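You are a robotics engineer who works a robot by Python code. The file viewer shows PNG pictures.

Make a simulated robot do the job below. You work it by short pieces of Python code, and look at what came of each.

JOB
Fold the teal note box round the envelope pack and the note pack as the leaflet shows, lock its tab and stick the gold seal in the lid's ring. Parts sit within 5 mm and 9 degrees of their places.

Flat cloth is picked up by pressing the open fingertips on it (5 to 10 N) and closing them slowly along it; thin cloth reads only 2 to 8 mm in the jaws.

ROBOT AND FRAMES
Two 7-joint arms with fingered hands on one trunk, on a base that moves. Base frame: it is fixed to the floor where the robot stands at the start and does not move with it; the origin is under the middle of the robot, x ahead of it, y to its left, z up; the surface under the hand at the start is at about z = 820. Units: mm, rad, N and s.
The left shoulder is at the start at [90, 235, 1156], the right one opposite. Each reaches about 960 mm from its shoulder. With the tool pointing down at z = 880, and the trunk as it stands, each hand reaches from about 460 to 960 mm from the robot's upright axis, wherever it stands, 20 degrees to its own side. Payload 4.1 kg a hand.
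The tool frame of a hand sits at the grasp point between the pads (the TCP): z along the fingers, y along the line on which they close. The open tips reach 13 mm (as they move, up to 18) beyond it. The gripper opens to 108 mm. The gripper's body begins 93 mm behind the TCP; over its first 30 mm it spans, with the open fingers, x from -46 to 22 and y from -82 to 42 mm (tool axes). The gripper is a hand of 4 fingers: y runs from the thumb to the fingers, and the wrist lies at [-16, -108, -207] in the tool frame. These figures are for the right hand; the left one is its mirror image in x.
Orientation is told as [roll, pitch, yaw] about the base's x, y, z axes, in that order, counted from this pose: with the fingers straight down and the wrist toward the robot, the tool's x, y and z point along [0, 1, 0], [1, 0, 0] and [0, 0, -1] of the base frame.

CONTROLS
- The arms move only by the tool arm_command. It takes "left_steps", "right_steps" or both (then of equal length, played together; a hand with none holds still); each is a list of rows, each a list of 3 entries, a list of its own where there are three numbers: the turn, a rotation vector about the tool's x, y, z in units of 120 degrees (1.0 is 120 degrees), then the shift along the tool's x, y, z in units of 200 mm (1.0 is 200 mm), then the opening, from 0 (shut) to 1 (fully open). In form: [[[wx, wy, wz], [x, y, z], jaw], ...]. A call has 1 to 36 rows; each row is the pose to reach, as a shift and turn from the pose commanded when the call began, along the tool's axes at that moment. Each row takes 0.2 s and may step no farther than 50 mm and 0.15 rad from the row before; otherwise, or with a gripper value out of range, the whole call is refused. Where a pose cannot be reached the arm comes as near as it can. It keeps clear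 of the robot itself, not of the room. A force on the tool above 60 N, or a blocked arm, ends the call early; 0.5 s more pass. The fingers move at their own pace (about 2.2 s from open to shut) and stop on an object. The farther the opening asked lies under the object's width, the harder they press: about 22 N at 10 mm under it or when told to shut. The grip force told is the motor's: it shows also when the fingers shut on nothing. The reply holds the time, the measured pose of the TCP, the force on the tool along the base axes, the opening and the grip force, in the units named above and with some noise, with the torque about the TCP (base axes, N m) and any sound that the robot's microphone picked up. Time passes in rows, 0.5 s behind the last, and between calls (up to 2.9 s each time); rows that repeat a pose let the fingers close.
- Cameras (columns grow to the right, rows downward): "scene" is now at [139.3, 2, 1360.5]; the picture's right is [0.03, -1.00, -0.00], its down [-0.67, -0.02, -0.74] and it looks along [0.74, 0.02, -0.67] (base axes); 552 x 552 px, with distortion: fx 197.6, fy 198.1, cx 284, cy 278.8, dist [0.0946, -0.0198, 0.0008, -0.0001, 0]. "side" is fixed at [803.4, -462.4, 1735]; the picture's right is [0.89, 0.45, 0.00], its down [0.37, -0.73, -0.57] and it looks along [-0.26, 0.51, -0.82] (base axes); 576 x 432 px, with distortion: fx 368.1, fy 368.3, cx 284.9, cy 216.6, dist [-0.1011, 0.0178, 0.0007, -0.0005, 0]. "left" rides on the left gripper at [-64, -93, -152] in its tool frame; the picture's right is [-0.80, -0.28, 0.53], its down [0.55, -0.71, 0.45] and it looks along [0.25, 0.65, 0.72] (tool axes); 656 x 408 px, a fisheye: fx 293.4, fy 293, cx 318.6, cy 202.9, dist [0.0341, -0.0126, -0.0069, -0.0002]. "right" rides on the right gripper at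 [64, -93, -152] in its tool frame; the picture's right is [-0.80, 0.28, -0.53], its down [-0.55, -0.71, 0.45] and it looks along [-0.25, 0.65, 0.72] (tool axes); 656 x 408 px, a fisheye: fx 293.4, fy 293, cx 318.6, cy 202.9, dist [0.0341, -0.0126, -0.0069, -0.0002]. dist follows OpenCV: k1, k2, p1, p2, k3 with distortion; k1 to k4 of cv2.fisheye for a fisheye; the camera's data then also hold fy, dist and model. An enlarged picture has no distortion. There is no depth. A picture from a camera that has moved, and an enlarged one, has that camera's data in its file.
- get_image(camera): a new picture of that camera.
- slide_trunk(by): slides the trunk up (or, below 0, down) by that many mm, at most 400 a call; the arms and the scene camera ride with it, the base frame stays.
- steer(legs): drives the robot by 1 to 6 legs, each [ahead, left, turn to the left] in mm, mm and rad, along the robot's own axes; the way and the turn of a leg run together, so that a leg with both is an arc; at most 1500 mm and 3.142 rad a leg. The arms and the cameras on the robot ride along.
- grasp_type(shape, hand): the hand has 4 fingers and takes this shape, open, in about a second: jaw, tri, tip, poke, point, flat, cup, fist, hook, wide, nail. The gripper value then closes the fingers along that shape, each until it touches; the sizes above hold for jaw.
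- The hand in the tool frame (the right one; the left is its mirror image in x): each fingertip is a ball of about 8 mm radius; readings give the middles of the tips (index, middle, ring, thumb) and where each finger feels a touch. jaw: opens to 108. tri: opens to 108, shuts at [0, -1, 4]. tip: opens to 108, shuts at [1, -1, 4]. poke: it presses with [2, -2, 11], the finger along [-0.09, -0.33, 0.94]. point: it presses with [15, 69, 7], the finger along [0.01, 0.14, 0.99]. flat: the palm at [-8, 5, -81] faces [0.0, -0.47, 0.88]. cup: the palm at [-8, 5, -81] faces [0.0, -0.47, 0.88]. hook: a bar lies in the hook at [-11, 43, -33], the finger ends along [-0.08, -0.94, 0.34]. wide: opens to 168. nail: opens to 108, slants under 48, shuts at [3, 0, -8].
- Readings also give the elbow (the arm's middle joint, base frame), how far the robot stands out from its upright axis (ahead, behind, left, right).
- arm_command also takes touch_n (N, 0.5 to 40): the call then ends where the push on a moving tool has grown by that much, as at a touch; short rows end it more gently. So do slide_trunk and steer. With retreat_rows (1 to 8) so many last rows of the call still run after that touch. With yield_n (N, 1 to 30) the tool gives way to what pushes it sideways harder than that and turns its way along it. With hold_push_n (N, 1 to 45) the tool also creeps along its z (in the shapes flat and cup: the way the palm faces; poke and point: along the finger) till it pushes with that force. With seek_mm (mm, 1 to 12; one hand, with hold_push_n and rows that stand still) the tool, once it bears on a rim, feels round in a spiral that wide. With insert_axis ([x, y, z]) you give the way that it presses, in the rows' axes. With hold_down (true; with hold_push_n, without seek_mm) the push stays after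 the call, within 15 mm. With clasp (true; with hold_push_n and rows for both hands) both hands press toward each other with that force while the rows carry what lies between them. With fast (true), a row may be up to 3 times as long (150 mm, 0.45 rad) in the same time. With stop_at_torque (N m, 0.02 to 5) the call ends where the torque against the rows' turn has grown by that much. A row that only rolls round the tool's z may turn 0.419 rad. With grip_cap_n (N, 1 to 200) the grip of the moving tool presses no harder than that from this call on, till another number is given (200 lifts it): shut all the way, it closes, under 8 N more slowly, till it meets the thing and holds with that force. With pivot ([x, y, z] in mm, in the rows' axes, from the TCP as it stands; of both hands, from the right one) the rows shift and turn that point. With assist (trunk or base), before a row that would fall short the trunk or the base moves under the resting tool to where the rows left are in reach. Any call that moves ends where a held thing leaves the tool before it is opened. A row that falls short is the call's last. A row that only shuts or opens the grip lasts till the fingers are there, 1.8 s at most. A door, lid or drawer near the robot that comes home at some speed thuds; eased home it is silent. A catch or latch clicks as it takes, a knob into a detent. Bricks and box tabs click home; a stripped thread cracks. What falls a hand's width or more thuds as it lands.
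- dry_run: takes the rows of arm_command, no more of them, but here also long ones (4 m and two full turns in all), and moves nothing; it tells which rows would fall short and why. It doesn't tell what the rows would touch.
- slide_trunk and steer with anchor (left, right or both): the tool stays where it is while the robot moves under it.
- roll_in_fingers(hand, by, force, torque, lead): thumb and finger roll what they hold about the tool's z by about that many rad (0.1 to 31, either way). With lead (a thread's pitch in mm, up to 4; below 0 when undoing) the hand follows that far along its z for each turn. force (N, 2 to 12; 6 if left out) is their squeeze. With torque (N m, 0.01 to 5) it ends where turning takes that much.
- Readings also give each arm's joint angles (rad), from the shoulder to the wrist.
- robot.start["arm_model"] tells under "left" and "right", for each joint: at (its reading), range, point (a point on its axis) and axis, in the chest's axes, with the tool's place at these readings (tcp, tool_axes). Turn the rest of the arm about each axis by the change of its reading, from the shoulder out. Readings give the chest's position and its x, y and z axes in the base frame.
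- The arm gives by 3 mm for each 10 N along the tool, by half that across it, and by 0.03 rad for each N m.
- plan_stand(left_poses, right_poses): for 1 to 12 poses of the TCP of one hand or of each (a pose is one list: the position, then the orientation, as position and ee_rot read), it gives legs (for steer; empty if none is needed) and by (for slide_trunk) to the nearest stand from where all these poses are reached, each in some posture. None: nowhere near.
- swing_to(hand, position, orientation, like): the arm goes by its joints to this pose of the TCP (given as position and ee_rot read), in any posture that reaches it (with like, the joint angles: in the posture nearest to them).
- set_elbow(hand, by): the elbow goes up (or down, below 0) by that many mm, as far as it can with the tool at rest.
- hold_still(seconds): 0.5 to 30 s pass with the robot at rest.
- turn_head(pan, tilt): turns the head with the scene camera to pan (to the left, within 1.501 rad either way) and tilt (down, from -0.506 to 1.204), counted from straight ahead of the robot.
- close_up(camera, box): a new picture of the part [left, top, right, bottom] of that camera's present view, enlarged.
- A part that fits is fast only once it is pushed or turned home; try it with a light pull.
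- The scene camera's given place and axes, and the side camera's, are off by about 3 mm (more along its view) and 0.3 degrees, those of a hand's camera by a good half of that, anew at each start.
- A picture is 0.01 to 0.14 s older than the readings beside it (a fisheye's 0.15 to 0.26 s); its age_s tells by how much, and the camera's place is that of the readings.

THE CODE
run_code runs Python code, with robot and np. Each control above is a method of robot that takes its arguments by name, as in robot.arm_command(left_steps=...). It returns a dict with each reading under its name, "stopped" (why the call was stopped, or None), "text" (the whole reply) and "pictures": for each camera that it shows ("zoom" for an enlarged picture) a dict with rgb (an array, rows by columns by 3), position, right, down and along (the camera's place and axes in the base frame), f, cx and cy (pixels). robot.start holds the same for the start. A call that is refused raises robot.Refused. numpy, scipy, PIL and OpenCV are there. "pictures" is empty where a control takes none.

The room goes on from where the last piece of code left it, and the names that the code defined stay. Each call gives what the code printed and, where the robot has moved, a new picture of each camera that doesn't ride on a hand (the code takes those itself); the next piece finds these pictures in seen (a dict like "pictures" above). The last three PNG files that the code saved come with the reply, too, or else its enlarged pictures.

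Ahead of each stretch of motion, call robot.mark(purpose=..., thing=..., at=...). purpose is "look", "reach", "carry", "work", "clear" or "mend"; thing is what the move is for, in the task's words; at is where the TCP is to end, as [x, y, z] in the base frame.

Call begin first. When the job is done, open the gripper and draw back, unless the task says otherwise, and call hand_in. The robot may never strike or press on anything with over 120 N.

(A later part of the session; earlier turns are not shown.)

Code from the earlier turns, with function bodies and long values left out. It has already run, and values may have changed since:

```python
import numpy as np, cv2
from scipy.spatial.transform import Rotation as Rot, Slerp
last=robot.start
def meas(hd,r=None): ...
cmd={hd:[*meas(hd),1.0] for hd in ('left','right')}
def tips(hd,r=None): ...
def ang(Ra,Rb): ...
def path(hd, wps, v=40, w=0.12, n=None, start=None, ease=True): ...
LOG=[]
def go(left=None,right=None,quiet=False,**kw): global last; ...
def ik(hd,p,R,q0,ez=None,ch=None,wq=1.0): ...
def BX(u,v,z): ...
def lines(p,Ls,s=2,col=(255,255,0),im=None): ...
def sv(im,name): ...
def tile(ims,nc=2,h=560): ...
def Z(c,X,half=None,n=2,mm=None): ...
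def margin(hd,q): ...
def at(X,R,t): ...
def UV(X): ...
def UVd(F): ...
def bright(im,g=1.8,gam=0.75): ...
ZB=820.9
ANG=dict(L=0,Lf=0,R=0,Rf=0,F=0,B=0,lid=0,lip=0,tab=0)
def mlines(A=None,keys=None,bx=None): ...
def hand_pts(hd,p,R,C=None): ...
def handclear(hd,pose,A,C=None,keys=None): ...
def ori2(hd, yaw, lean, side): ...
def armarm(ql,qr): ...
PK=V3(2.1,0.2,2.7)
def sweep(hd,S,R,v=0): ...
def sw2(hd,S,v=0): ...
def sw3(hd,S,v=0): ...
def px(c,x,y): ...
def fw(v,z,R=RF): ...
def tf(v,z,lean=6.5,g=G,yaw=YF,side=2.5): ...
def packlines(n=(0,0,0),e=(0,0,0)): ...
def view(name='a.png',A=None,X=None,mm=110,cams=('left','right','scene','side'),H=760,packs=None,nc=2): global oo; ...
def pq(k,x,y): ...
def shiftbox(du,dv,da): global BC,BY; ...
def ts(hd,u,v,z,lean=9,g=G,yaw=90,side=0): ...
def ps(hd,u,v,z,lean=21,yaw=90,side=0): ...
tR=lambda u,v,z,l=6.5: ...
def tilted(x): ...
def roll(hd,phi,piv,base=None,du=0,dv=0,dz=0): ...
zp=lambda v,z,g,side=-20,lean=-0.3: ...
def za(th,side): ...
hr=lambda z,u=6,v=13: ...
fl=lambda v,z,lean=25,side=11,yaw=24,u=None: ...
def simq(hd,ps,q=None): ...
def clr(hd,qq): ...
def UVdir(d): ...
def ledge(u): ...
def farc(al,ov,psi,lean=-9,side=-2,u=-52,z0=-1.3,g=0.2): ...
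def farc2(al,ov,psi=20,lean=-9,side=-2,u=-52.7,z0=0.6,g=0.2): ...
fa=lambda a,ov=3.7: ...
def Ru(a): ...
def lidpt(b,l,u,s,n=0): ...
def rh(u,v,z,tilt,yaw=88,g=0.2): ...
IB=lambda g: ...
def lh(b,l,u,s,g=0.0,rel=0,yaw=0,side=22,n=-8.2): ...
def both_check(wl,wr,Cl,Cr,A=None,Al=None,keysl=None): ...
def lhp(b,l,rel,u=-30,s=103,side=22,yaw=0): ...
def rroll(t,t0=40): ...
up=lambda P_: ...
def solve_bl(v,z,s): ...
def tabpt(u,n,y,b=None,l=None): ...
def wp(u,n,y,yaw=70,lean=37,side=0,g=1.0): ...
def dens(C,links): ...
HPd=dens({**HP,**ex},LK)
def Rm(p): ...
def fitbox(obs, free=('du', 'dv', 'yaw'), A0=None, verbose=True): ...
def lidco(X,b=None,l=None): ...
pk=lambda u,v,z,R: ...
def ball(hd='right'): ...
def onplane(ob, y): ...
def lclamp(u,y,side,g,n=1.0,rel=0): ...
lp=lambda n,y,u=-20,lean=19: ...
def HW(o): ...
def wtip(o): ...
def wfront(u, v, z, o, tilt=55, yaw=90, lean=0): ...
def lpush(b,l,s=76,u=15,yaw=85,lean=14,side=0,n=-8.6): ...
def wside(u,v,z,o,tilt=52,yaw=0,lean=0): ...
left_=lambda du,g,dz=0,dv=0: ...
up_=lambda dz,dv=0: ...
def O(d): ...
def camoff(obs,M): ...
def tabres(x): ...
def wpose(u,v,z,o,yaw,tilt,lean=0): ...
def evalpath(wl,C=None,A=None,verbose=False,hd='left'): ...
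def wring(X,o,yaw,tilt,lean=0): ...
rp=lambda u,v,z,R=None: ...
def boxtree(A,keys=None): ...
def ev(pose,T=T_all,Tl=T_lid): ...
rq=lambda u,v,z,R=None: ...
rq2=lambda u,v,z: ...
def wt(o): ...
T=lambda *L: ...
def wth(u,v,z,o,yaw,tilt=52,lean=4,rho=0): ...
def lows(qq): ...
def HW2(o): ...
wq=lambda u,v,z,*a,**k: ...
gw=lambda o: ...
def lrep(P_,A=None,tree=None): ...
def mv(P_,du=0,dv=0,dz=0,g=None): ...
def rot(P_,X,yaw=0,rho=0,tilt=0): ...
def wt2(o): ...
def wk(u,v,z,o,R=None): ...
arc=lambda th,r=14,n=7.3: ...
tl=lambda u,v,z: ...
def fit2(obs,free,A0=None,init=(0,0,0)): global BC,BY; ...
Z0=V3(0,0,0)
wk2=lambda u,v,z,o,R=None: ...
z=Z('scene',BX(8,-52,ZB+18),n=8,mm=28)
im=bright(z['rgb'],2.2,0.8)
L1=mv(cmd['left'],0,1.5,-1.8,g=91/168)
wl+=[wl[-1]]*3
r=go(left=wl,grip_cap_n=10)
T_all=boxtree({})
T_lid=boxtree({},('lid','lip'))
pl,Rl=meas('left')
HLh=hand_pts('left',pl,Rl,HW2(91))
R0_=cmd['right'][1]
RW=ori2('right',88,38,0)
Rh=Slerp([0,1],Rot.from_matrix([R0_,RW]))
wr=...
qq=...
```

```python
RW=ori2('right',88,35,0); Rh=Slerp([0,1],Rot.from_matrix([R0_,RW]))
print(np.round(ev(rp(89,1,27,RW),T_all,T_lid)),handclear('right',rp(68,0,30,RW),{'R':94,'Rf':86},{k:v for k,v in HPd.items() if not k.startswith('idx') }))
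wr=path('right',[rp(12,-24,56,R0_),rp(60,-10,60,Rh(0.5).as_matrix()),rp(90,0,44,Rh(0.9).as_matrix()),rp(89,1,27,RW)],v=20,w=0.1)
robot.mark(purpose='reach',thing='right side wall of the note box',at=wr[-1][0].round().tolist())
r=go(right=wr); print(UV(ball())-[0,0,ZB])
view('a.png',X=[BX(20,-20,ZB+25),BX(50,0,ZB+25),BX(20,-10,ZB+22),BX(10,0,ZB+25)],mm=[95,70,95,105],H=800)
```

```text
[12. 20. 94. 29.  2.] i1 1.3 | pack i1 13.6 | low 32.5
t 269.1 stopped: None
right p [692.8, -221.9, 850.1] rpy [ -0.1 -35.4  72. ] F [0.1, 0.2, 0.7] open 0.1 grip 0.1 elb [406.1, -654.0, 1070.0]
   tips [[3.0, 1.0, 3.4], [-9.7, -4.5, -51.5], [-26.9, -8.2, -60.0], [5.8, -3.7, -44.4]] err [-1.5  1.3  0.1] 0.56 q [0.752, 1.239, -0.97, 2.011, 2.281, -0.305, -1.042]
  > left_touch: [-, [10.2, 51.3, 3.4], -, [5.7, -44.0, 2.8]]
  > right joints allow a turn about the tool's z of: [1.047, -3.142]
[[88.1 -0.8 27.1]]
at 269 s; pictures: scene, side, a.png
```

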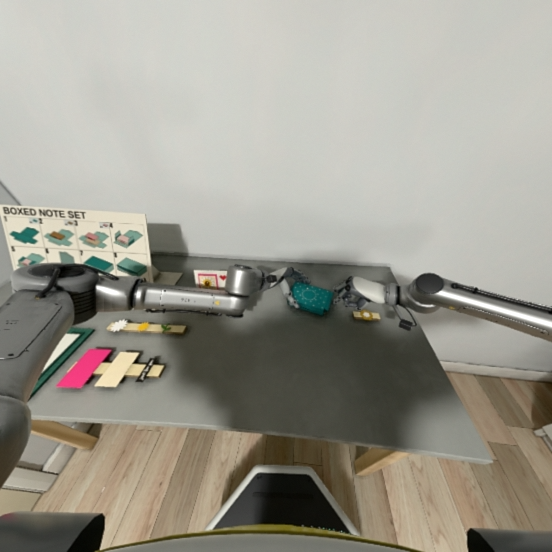

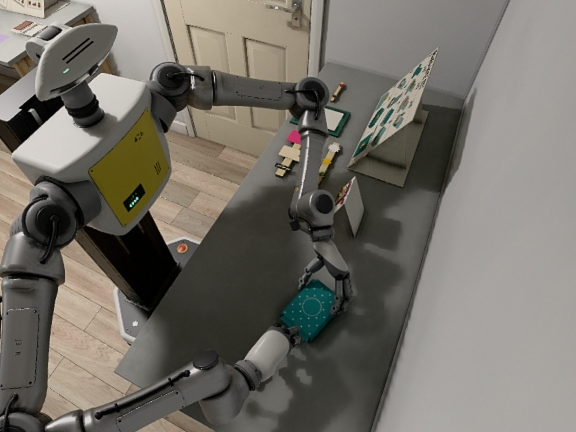

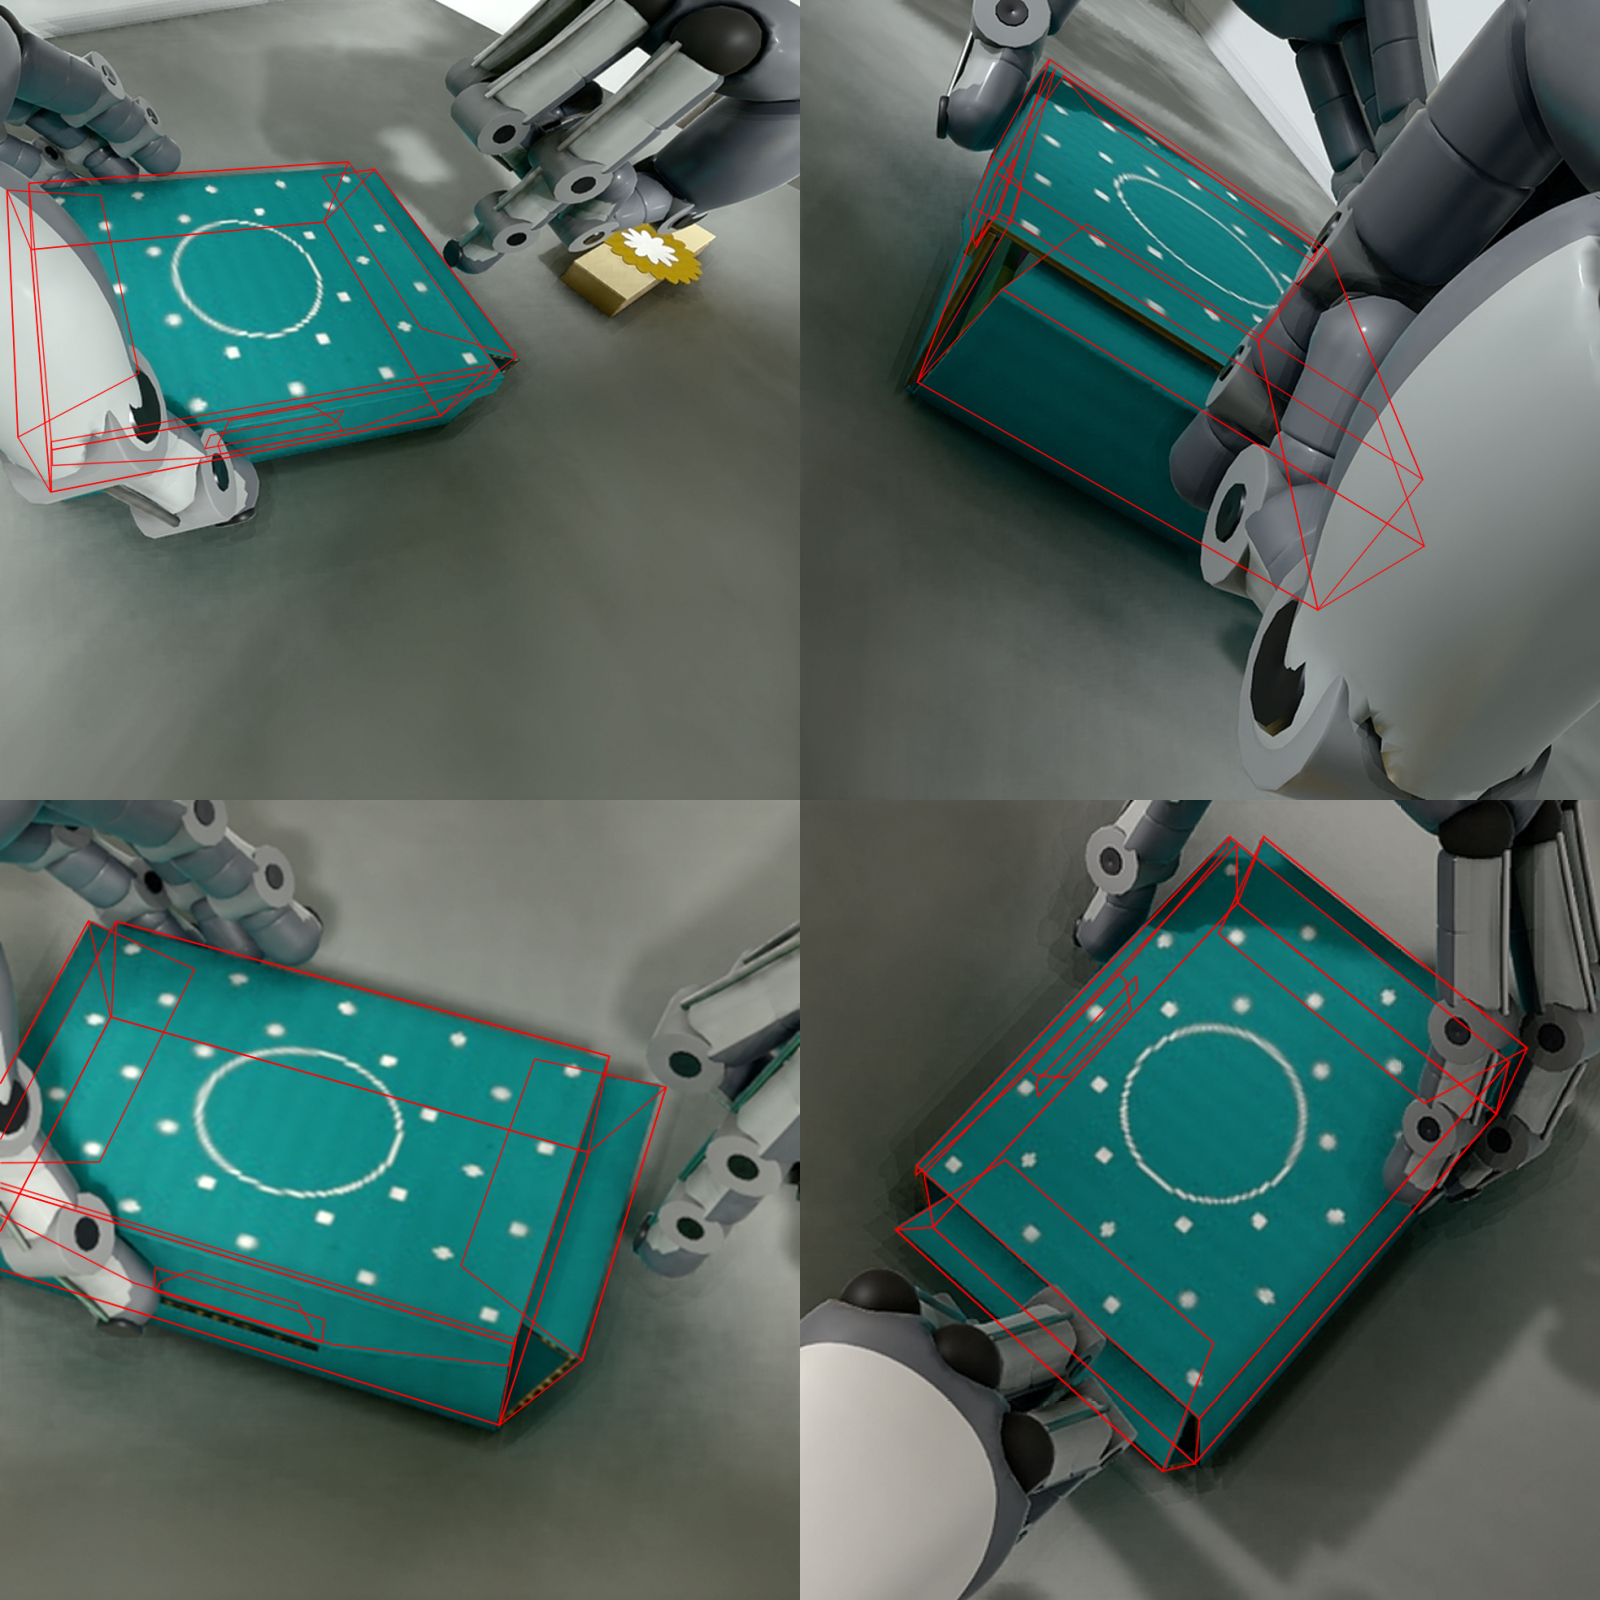

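```python
wr=path('right',[mv(cmd['right'],-8,0,0.5),mv(cmd['right'],-18.7,0,2.8)],v=4)
robot.mark(purpose='work',thing='right side wall of the note box',at=wr[-1][0].round().tolist())
r=go(right=wr,touch_n=4.5); print(UV(ball())-[0,0,ZB],UVd(r['right_ft_force']),r.get('heard'))
view('a.png',A={'R':92,'Rf':88},X=[BX(30,-20,ZB+25),BX(55,-15,ZB+25),BX(30,-10,ZB+22),BX(10,0,ZB+25)],mm=[75,50,70,105],H=800)
```

```text
t 270.8 stopped: None
right p [696.8, -203.9, 853.2] rpy [ -0.2 -35.3  72.1] F [0.1, -1.1, -0.5] open 0.1 grip 0.0 elb [422.5, -643.5, 1073.8]
   tips [[2.1, -1.6, 2.8], [-9.7, -4.5, -51.5], [-26.9, -8.2, -60.0], [5.8, -3.7, -44.4]] err [-2.6  1.3  0.4] 0.48 q [0.82, 1.22, -1.044, 2.016, 2.236, -0.257, -0.983]
  > left_touch: [-, [9.5, 50.6, 4.3], -, [5.8, -45.5, 3.2]]
  > right_touch: [[6.0, 6.7, 5.0], -, -, -]
  > right joints allow a turn about the tool's z of: [1.047, -3.142]
[[69.7 -1.8 30.2]] [ 1.03  0.39 -0.5 ] None
at 271 s; pictures: scene, side, a.png
```

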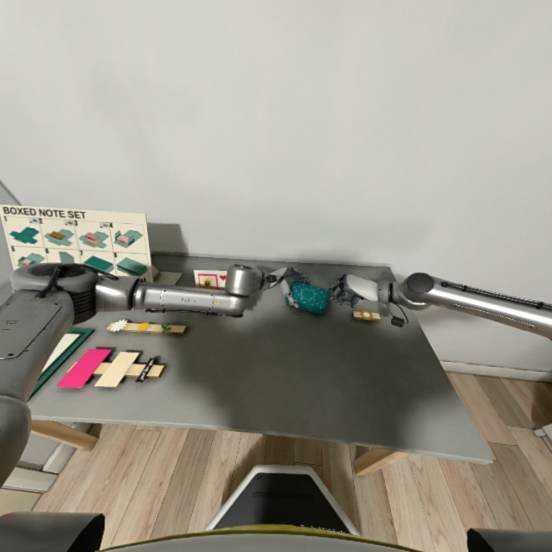

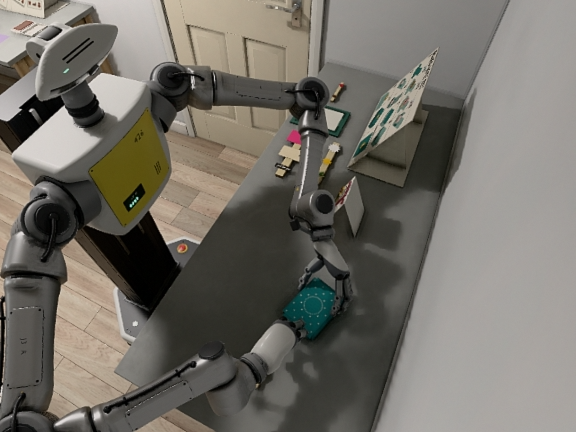

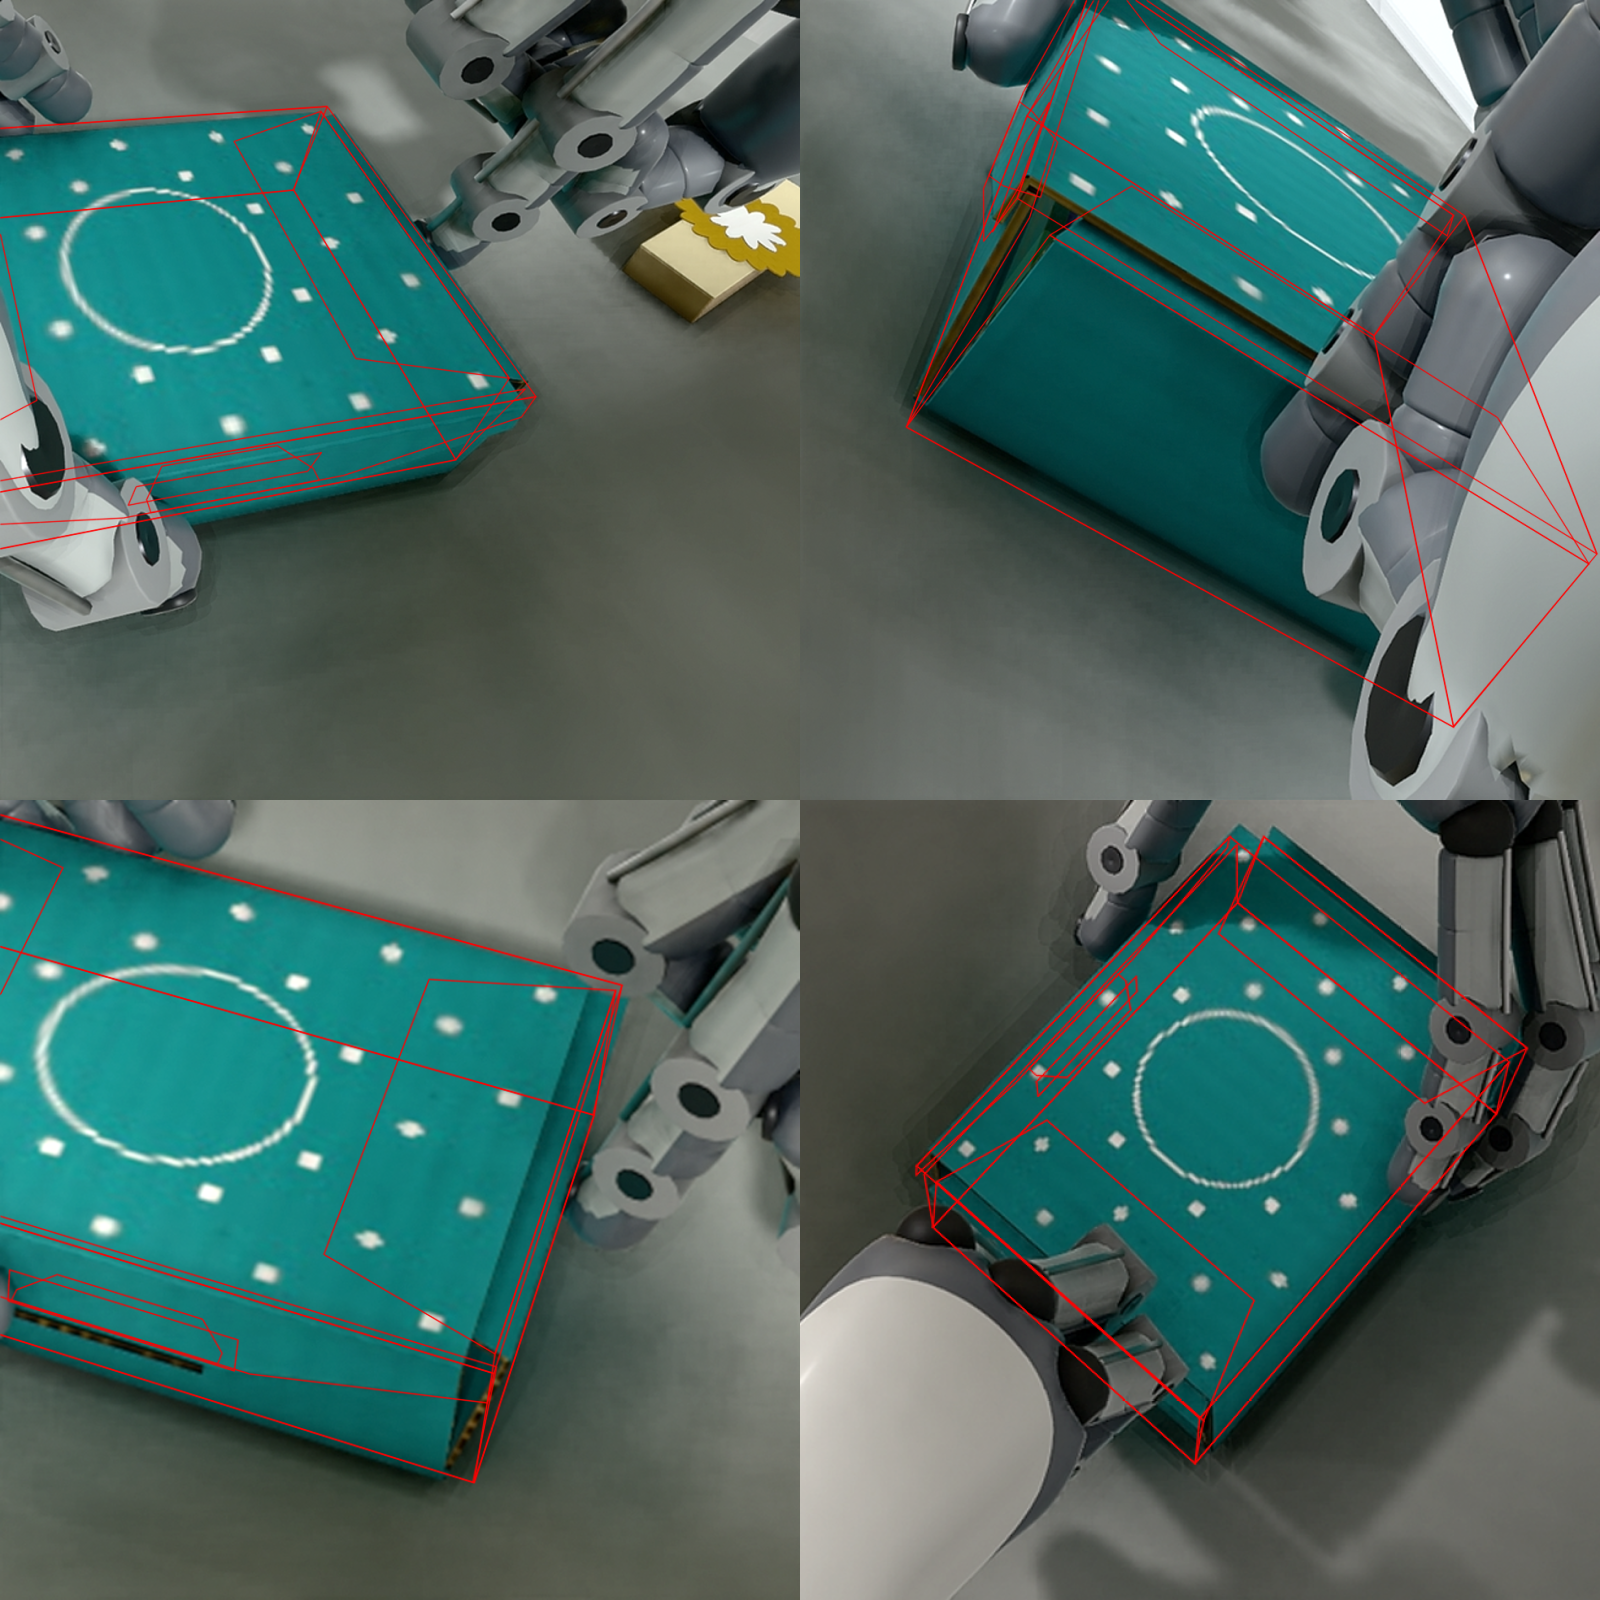

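```python
obs=O({'a':[('lid',2,519,404)],
 'b':[('R',1,1051,236),('lid',2,1028,175),('base',1,917,402)],
 'c':[('R',1,508,1359),('base',1,444,1474),('lid',2,466,1362),('lid',3,589,981),('R',2,627,1006),('slot',3,203,1373)],
 'd':[('L',1,1272,827),('lid',1,1240,822),('lid',2,931,1152),('lid',3,1211,1402)]})
fit2(obs,('du','dv','yaw','R','L'),init=(-4.5,0,0))
print(UV(ball())-[0,0,ZB], '\n',UV(tips('left'))-[0,0,ZB])
ANG.update(Rf=96); pr_now=(*meas('right'),1.0); tr0=boxtree({})
def wi(u,v,z,o,R): return (at(BX(u,v,ZB+z),R,wt(o)[0]),R,gw(o))
Rc=cmd['left'][1]
for yaw,rho,tilt in ((0,-4,0),(-10,-4,0),(-15,-3,0),(-15,-3,-6)):
    Rn=rot((Z0,Rc,0),Z0,yaw,rho,tilt)[1]; P_=wi(-82,0,30,104,Rn); q,e,J=ik('left',P_[0],P_[1],np.array(last['left_joint angles']))
    print(yaw,rho,tilt,lrep(P_,tree=tr0),clr('left',q),J[3].round())
```

```text
[ 717.15 -130.64  820.86] -15.67
{'du': -0.6, 'dv': -0.3, 'yaw': 0.0, 'R': 79.1, 'L': 79.6} [0.8 1.4 1.3 0.8 0.3 0.1 0.8 0.9 1.6 1.7 0.4 0.2 0.7 0.2]
[ 717.01 -130.02  820.86] -15.67
[[74.8 -1.5 30.2]] 
 [[-12.8  49.   45.7]
 [-27.2  50.6  32.9]
 [-43.5  53.8  24.1]
 [-19.  -58.2  23.5]]
0 -4 0 o104 th[ -86 -120   14] ip[ -98 -124   35] idx[-82   0  30] mid[-96   0  17] ring[-110   -1    8] | tD1.00 65.8 iD1.00 5.5 hh 141 (6, 55, 213) [ 419.  410. 1085.]
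-10 -4 0 o104 th[ -66 -119   14] ip[ -76 -125   35] idx[-82   0  30] mid[-96  -3  17] ring[-110   -6    8] | tD1.00 60.8 iD1.00 5.5 hh 141 (34, 55, 232) [ 412.  407. 1052.]
-15 -3 0 o104 th[ -55 -117   12] ip[ -66 -124   33] idx[-82   0  30] mid[-95  -4  17] ring[-109   -8    7] | tD1.00 58.4 iD1.00 5.5 hh 141 (49, 53, 243) [ 410.  402. 1033.]
-15 -3 -6 o104 th[ -58 -117   13] ip[ -66 -124   35] idx[-82   0  30] mid[-97  -4  19] ring[-112   -8   10] | tD1.00 59.1 iD1.00 5.5 hh 141 (57, 62, 242) [ 427.  395. 1059.]
at 271 s; pictures: none, as the robot has not moved
```

```python
Rn=rot((Z0,Rc,0),Z0,-15,-3,-9)[1]; Rh=Slerp([0,1],Rot.from_matrix([Rc,Rn])); Rs=lambda t:Rh(t).as_matrix()
c_=cmd['left']; w0=[(c_[0],c_[1],114/168)]*2+[mv(c_,0,0,4,g=114/168)]
wA=path('left',[mv(c_,-6,0,24,g=114/168),wi(-55,30,72,114,Rs(0.45)),wi(-84,4,55,110,Rs(0.9)),wi(-83,0,30.5,108,Rn)],v=18,start=list(w0[-1]))
qq=np.array(last['left_joint angles'])
for P_ in wA:
    qq,e,J=ik('left',P_[0],P_[1],qq); print(lrep(P_,tree=tr0),clr('left',qq))
```

```text
o114 th[-21 -71  32] ip[-33 -75  53] idx[-17  57  58] mid[-31  58  45] ring[-46  58  35] | tD1.00 11.8 rD1.00 5.7 hh 83 (43, 69, 185)
o114 th[-26 -72  45] ip[-37 -76  66] idx[-21  57  71] mid[-35  58  58] ring[-50  58  48] | tD1.00 14.8 rD1.00 11.0 hh 84 (46, 83, 184)
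o114 th[-32 -78  48] ip[-43 -83  69] idx[-33  50  72] mid[-47  50  60] ring[-62  50  50] | tD1.00 22.4 rD1.00 8.2 hh 92 (55, 90, 192)
o114 th[-42 -93  50] ip[-52 -98  71] idx[-48  36  72] mid[-63  35  60] ring[-78  33  51] | tD1.00 36.6 rD1.00 13.2 hh 103 (58, 96, 207)
o113 th[ -51 -105   49] ip[ -61 -110   71] idx[-64  22  70] mid[-79  20  58] ring[-94  18  50] | tD1.00 47.9 mD1.00 20.0 hh 117 (59, 97, 220)
o111 th[ -61 -116   43] ip[ -70 -122   65] idx[-79   9  62] mid[-94   6  51] ring[-110    3   43] | tD1.00 57.6 iD1.00 23.4 hh 133 (58, 93, 232)
o110 th[ -62 -121   33] ip[ -69 -126   55] idx[-84   3  51] mid[-99  -1  40] ring[-114   -5   32] | tD1.00 61.3 iD1.00 15.9 hh 139 (60, 84, 240)
o108 th[ -60 -122   19] ip[ -67 -127   41] idx[-83   0  36] mid[-99  -4  26] ring[-114   -8   18] | tD1.00 62.6 iD1.00 7.4 hh 142 (61, 71, 243)
o108 th[ -59 -121   13] ip[ -66 -127   36] idx[-83   0  30] mid[-98  -4  20] ring[-114   -8   13] | tD1.00 63.1 iD1.00 6.5 hh 142 (61, 65, 243)
at 271 s; pictures: none, as the robot has not moved
```

```python
robot.mark(purpose='reach',thing='left side wall of the note box',at=wA[-1][0].round().tolist())
r=go(left=w0+wA,grip_cap_n=200); print(UV(tips('left'))-[0,0,ZB],UV(ball())-[0,0,ZB],r.get('heard'))
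view('a.png',X=[BX(-40,-10,ZB+25),BX(55,-15,ZB+25),BX(0,-10,ZB+22),BX(0,0,ZB+25)],mm=[75,50,105,110],H=800)
```

```text
t 274.9 stopped: None
left p [680.1, -44.3, 843.5] rpy [-33.7  -4.3   1.8] F [-0.3, -0.2, -0.4] open 109.4 grip 0.0 elb [437.8, 392.4, 1076.7]
   tips [[-9.3, 61.5, 3.3], [10.2, 61.9, 5.0], [27.4, 62.7, -0.7], [8.0, -61.1, 1.1]] err [ 2.6 -0.9 -0.6] 0.33 q [1.143, 0.937, -1.604, 2.126, 0.161, -0.792, 2.204]
  > left joints allow a turn about the tool's z of: [6.283, -1.571]
[[ -81.8    2.5   29.6]
 [ -96.7   -0.8   17.4]
 [-113.7   -4.9   12.7]
 [ -60.2 -118.2   12.7]] [[74.6 -1.7 30.2]] None
at 275 s; pictures: scene, side, a.png
```

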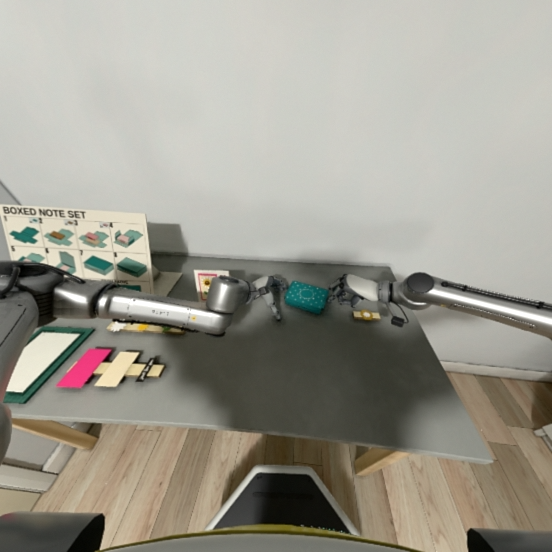

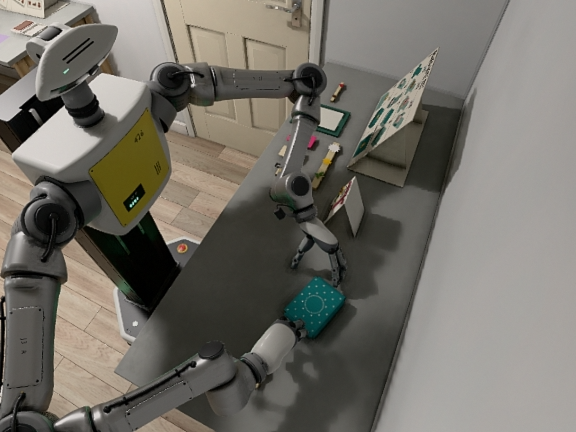

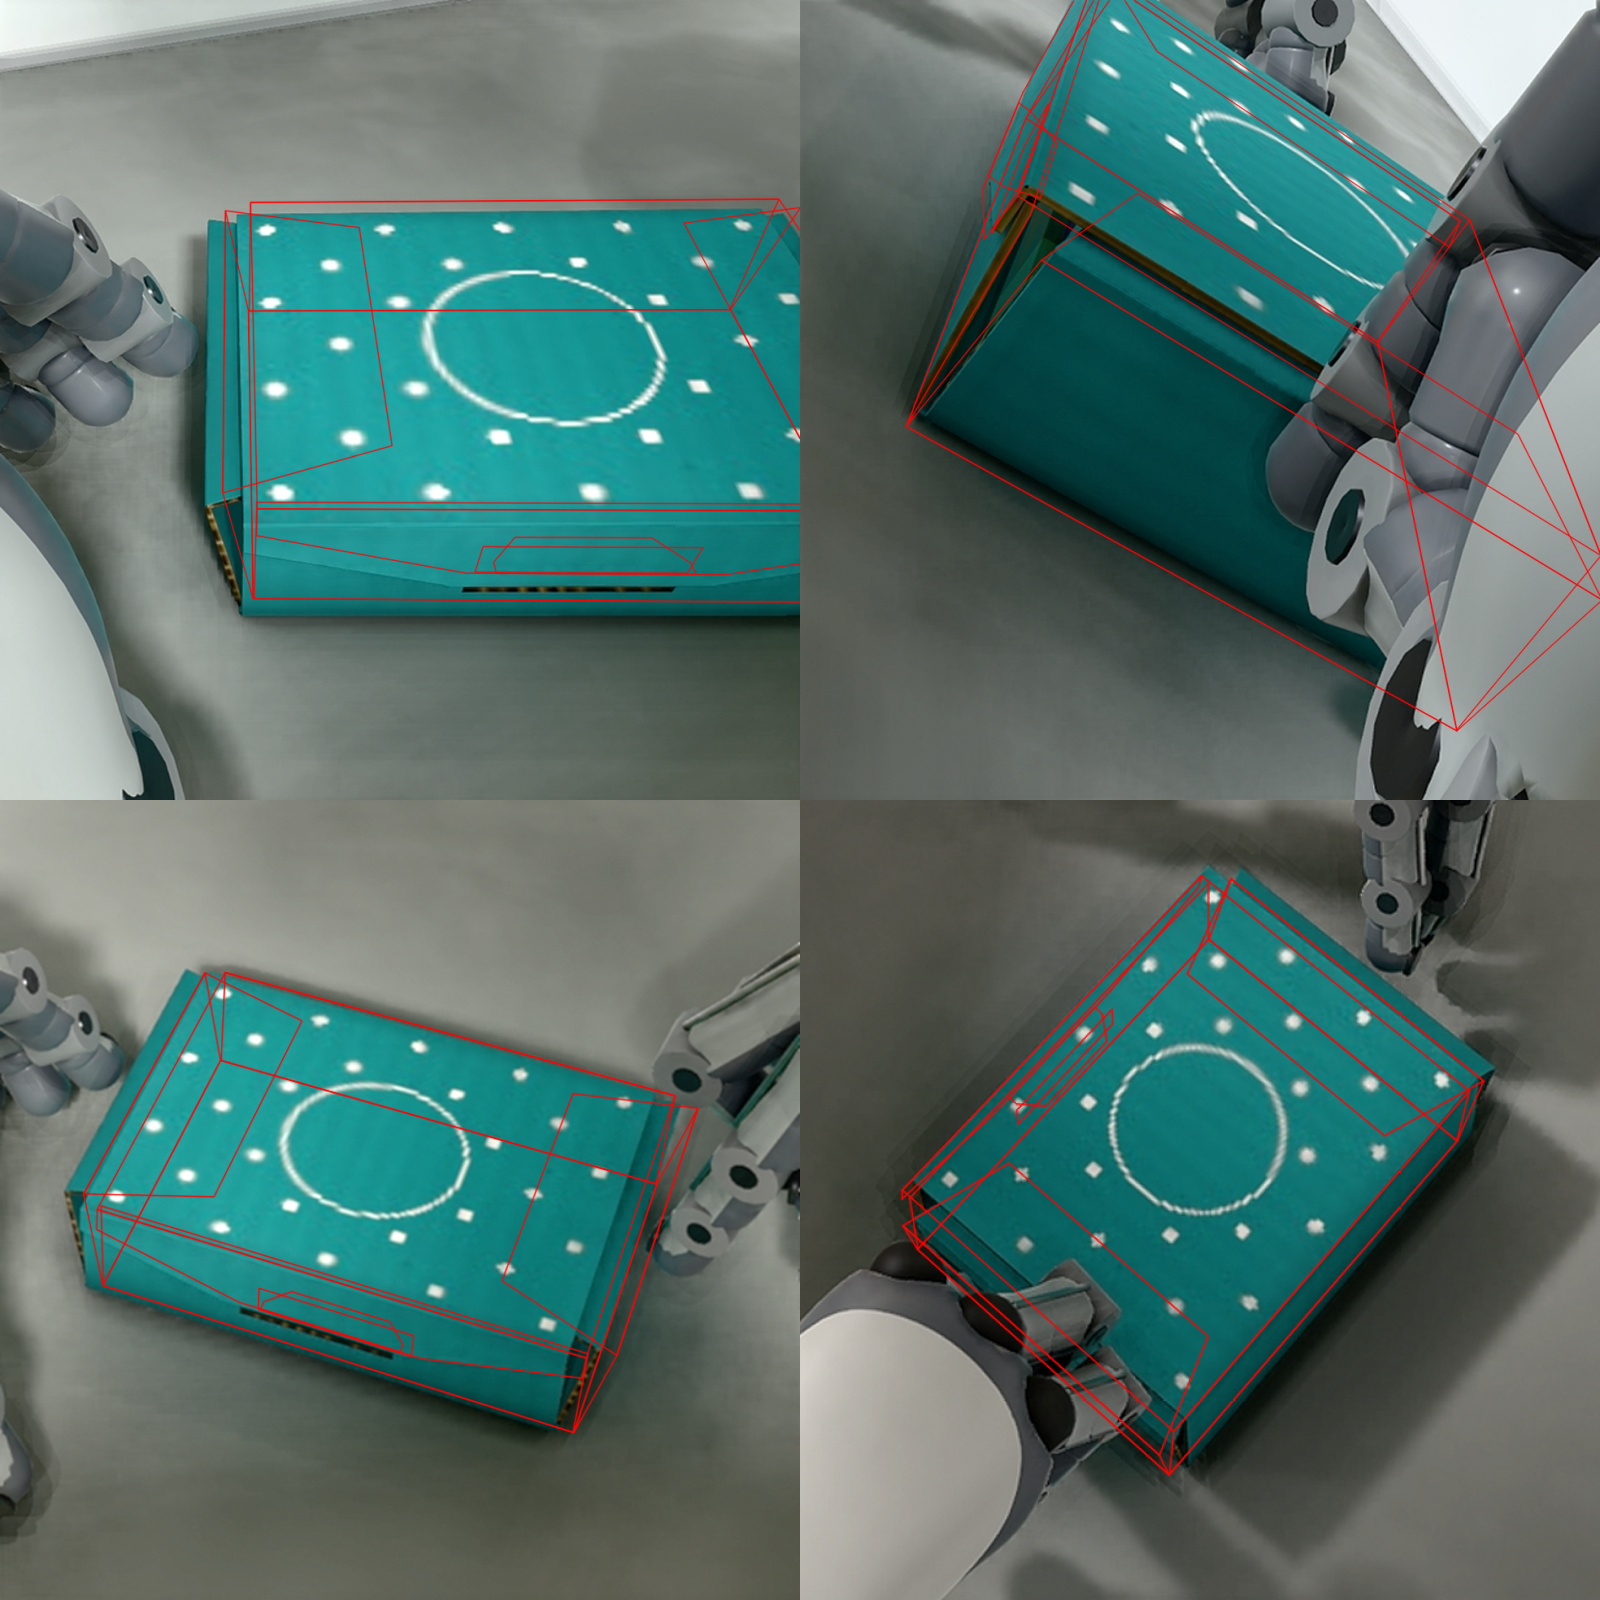

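```python
obs=O({'a':[('lid',0,237,213),('lid',1,244,521),('base',0,243,616),('L',1,207,506),('L',2,208,221)],
 'b':[('R',1,1041,262),('lid',2,1026,186),('base',1,919,405)],
 'c':[('R',1,599,1351),('base',1,556,1427),('lid',2,567,1351),('lid',3,655,1090),('R',2,681,1105),('base',0,87,1286),('L',1,66,1192),('L',2,187,969),('lid',0,208,969)],
 'd':[('L',1,1241,870),('L',2,1494,1070),('lid',1,1210,866),('lid',2,912,1183),('lid',3,1180,1414)]})
fit2(obs,('du','dv','yaw','R','L','B'),init=(-3,0,0)); ANG['lid']=180-ANG['B']
print(UV(ball())-[0,0,ZB], '\n',UV(tips('left'))-[0,0,ZB])
```

```text
[ 717.82 -127.13  820.86] -15.67
{'du': -1.0, 'dv': -0.6, 'yaw': 0.6, 'R': 78.5, 'L': 79.6, 'B': 92.1} [2.3 1.6 2.9 1.7 1.8 1.5 0.7 1.3 1.  0.8 1.1 0.7 0.5 0.4 0.6 0.6 0.5 2.  1.8 1.4 0.8 1.4]
[ 717.52 -126.02  820.86] -15.06
[[78.6 -1.9 30.2]] 
 [[ -77.7    3.9   29.6]
 [ -92.7    0.8   17.4]
 [-109.8   -3.2   12.7]
 [ -57.4 -117.1   12.7]]
at 275 s; pictures: none, as the robot has not moved
```

```python
wl=path('left',[mv(cmd['left'],3,-3,0.3),mv(cmd['left'],11,-3.5,0.3)],n=7,ease=False)
wr=path('right',[mv(cmd['right'],-3,1.5,-0.3),mv(cmd['right'],-10.5,2,-0.3)],n=7,ease=False)
robot.mark(purpose='work',thing='side walls of the note box',at=wl[-1][0].round().tolist())
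r=go(left=wl,right=wr,touch_n=3.5); print(UV(tips('left'))[0]-[0,0,ZB],UV(ball())-[0,0,ZB],UVd(r['left_ft_force']),UVd(r['right_ft_force']),r.get('heard'))
view('a.png',A={'R':93,'Rf':87,'L':93,'Lf':87},X=[BX(-50,-15,ZB+25),BX(55,-15,ZB+25),BX(0,-10,ZB+22),BX(0,0,ZB+25)],mm=[55,50,95,110],H=800)
```

```text
t 276.7 stopped: stopped in row 7 (right hand): the force on the tool changed by as much as was asked; the commanded pose now lies on the row's line, as far along as the tool got
left p [673.8, -47.3, 843.6] rpy [-33.6  -4.3   1.9] F [0.7, 3.0, 0.0] open 108.6 grip 0.0 elb [439.2, 388.8, 1077.6]
   tips [[-9.1, 62.2, 3.2], [10.1, 62.0, 3.7], [28.4, 62.5, 1.0], [8.0, -61.1, 1.1]] err [0. 0. 0.] 0.0 q [1.145, 0.932, -1.611, 2.142, 0.148, -0.815, 2.22]
right p [700.4, -198.9, 853.4] rpy [ -0.1 -35.3  72. ] F [-0.3, -2.1, -0.5] open 0.1 grip 0.1 elb [426.5, -643.3, 1074.6]
   tips [[2.4, -1.3, 3.6], [-9.7, -4.5, -51.5], [-26.9, -8.2, -60.0], [5.8, -3.7, -44.4]] err [0. 0. 0.] 0.0 q [0.838, 1.21, -1.059, 2.007, 2.224, -0.251, -0.965]
  > left_touch: [[-14.2, 60.6, 5.9], -, -, -]
  > right_touch: [[5.9, 5.3, 6.4], -, -, -]
  > left joints allow a turn about the tool's z of: [6.283, -1.571]
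  > right joints allow a turn about the tool's z of: [1.047, -3.142]
  > stopped in row 7 (right hand): the force on the tool changed by as much as was asked; the commanded pose now lies on the row's line, as far along as the tool got
[-73.8  -0.8  29.7] [[73.   0.4 30.4]] [-3.08 -0.1   0.  ] [ 2.11  0.26 -0.5 ] None
at 277 s; pictures: scene, side, a.png
```

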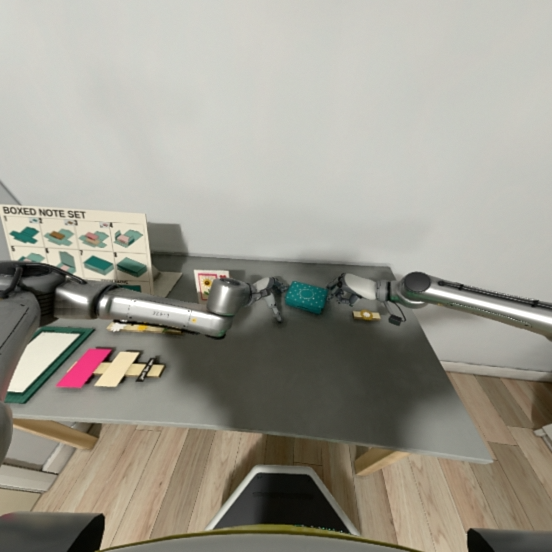

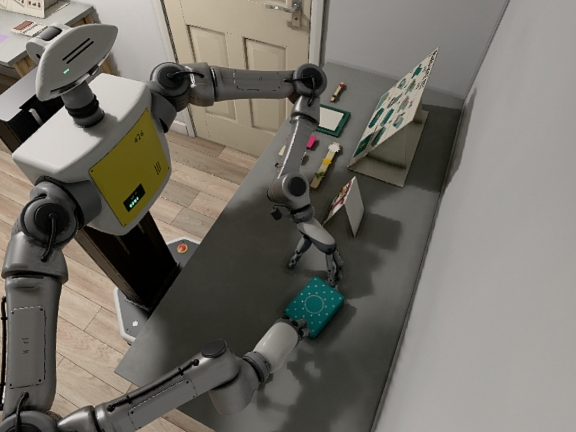

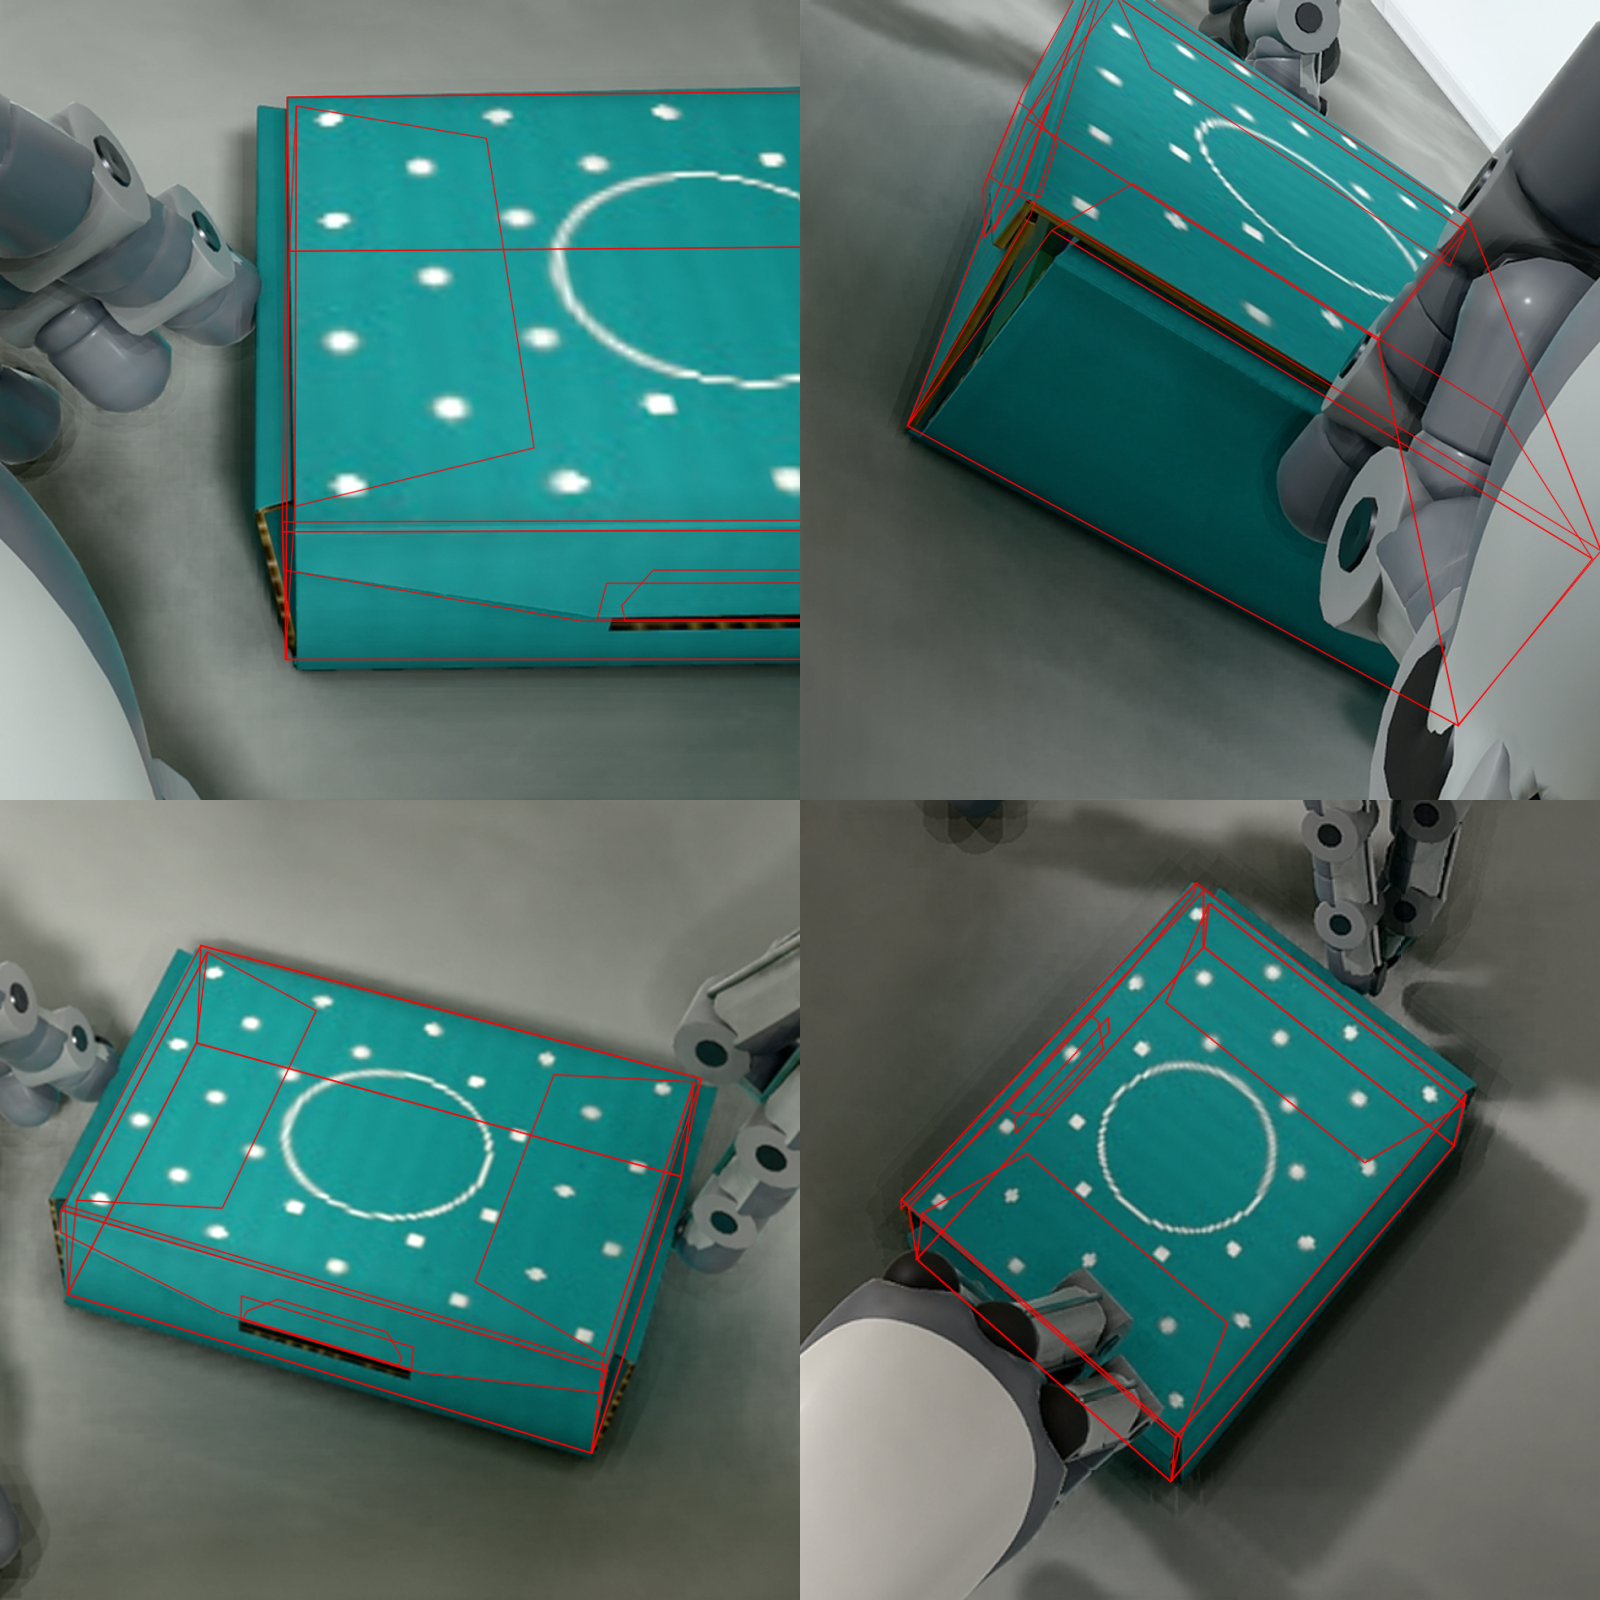

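```python
wl=path('left',[mv(cmd['left'],6,0,0)],n=5,ease=False); wl+=[wl[-1]]
wr=path('right',[mv(cmd['right'],-5.5,0,-0.3)],n=5,ease=False); wr+=[wr[-1]]
robot.mark(purpose='work',thing='side walls of the note box',at=wl[-1][0].round().tolist())
r=go(left=wl,right=wr,touch_n=5.5); print(UV(tips('left'))[0]-[0,0,ZB],UV(ball())-[0,0,ZB],UVd(r['left_ft_force']),UVd(r['right_ft_force']),r.get('heard'))
view('a.png',A={'R':90,'Rf':90,'L':90,'Lf':90},X=[BX(-55,-5,ZB+25),BX(55,-25,ZB+25),BX(0,-10,ZB+22),BX(0,0,ZB+25)],mm=[50,40,95,110],H=800)
```

```text
t 278.5 stopped: None
left p [672.9, -52.8, 844.3] rpy [-33.7  -4.3   2.2] F [-0.5, 4.6, -0.9] open 109.9 grip 0.1 elb [443.9, 385.0, 1073.6]
   tips [[-8.2, 63.5, 2.7], [10.1, 62.0, 3.7], [28.4, 62.5, 1.0], [8.0, -61.1, 1.1]] err [0.7 0.3 0.7] 0.3 q [1.145, 0.922, -1.609, 2.147, 0.148, -0.834, 2.225]
right p [702.7, -195.9, 852.1] rpy [ -0.2 -35.3  72. ] F [-1.9, -4.3, 0.5] open 0.1 grip 0.1 elb [434.8, -640.7, 1075.0]
   tips [[2.4, -1.3, 3.6], [-9.7, -4.5, -51.5], [-26.9, -8.2, -60.0], [5.8, -3.7, -44.4]] err [ 0.9 -2.3 -1. ] 0.11 q [0.855, 1.203, -1.079, 2.005, 2.213, -0.239, -0.953]
  > left_touch: [[-13.4, 60.9, 5.9], -, -, -]
  > right_touch: [[6.2, 1.9, 11.1], -, -, -]
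  > left joints allow a turn about the tool's z of: [6.283, -1.571]
  > right joints allow a turn about the tool's z of: [0.873, -3.142]
[-69.9   0.7  30.5] [[69.5  1.8 29.1]] [-4.31 -1.68 -0.9 ] [ 4.65 -0.72  0.5 ] None
at 278 s; pictures: scene, side, a.png
```

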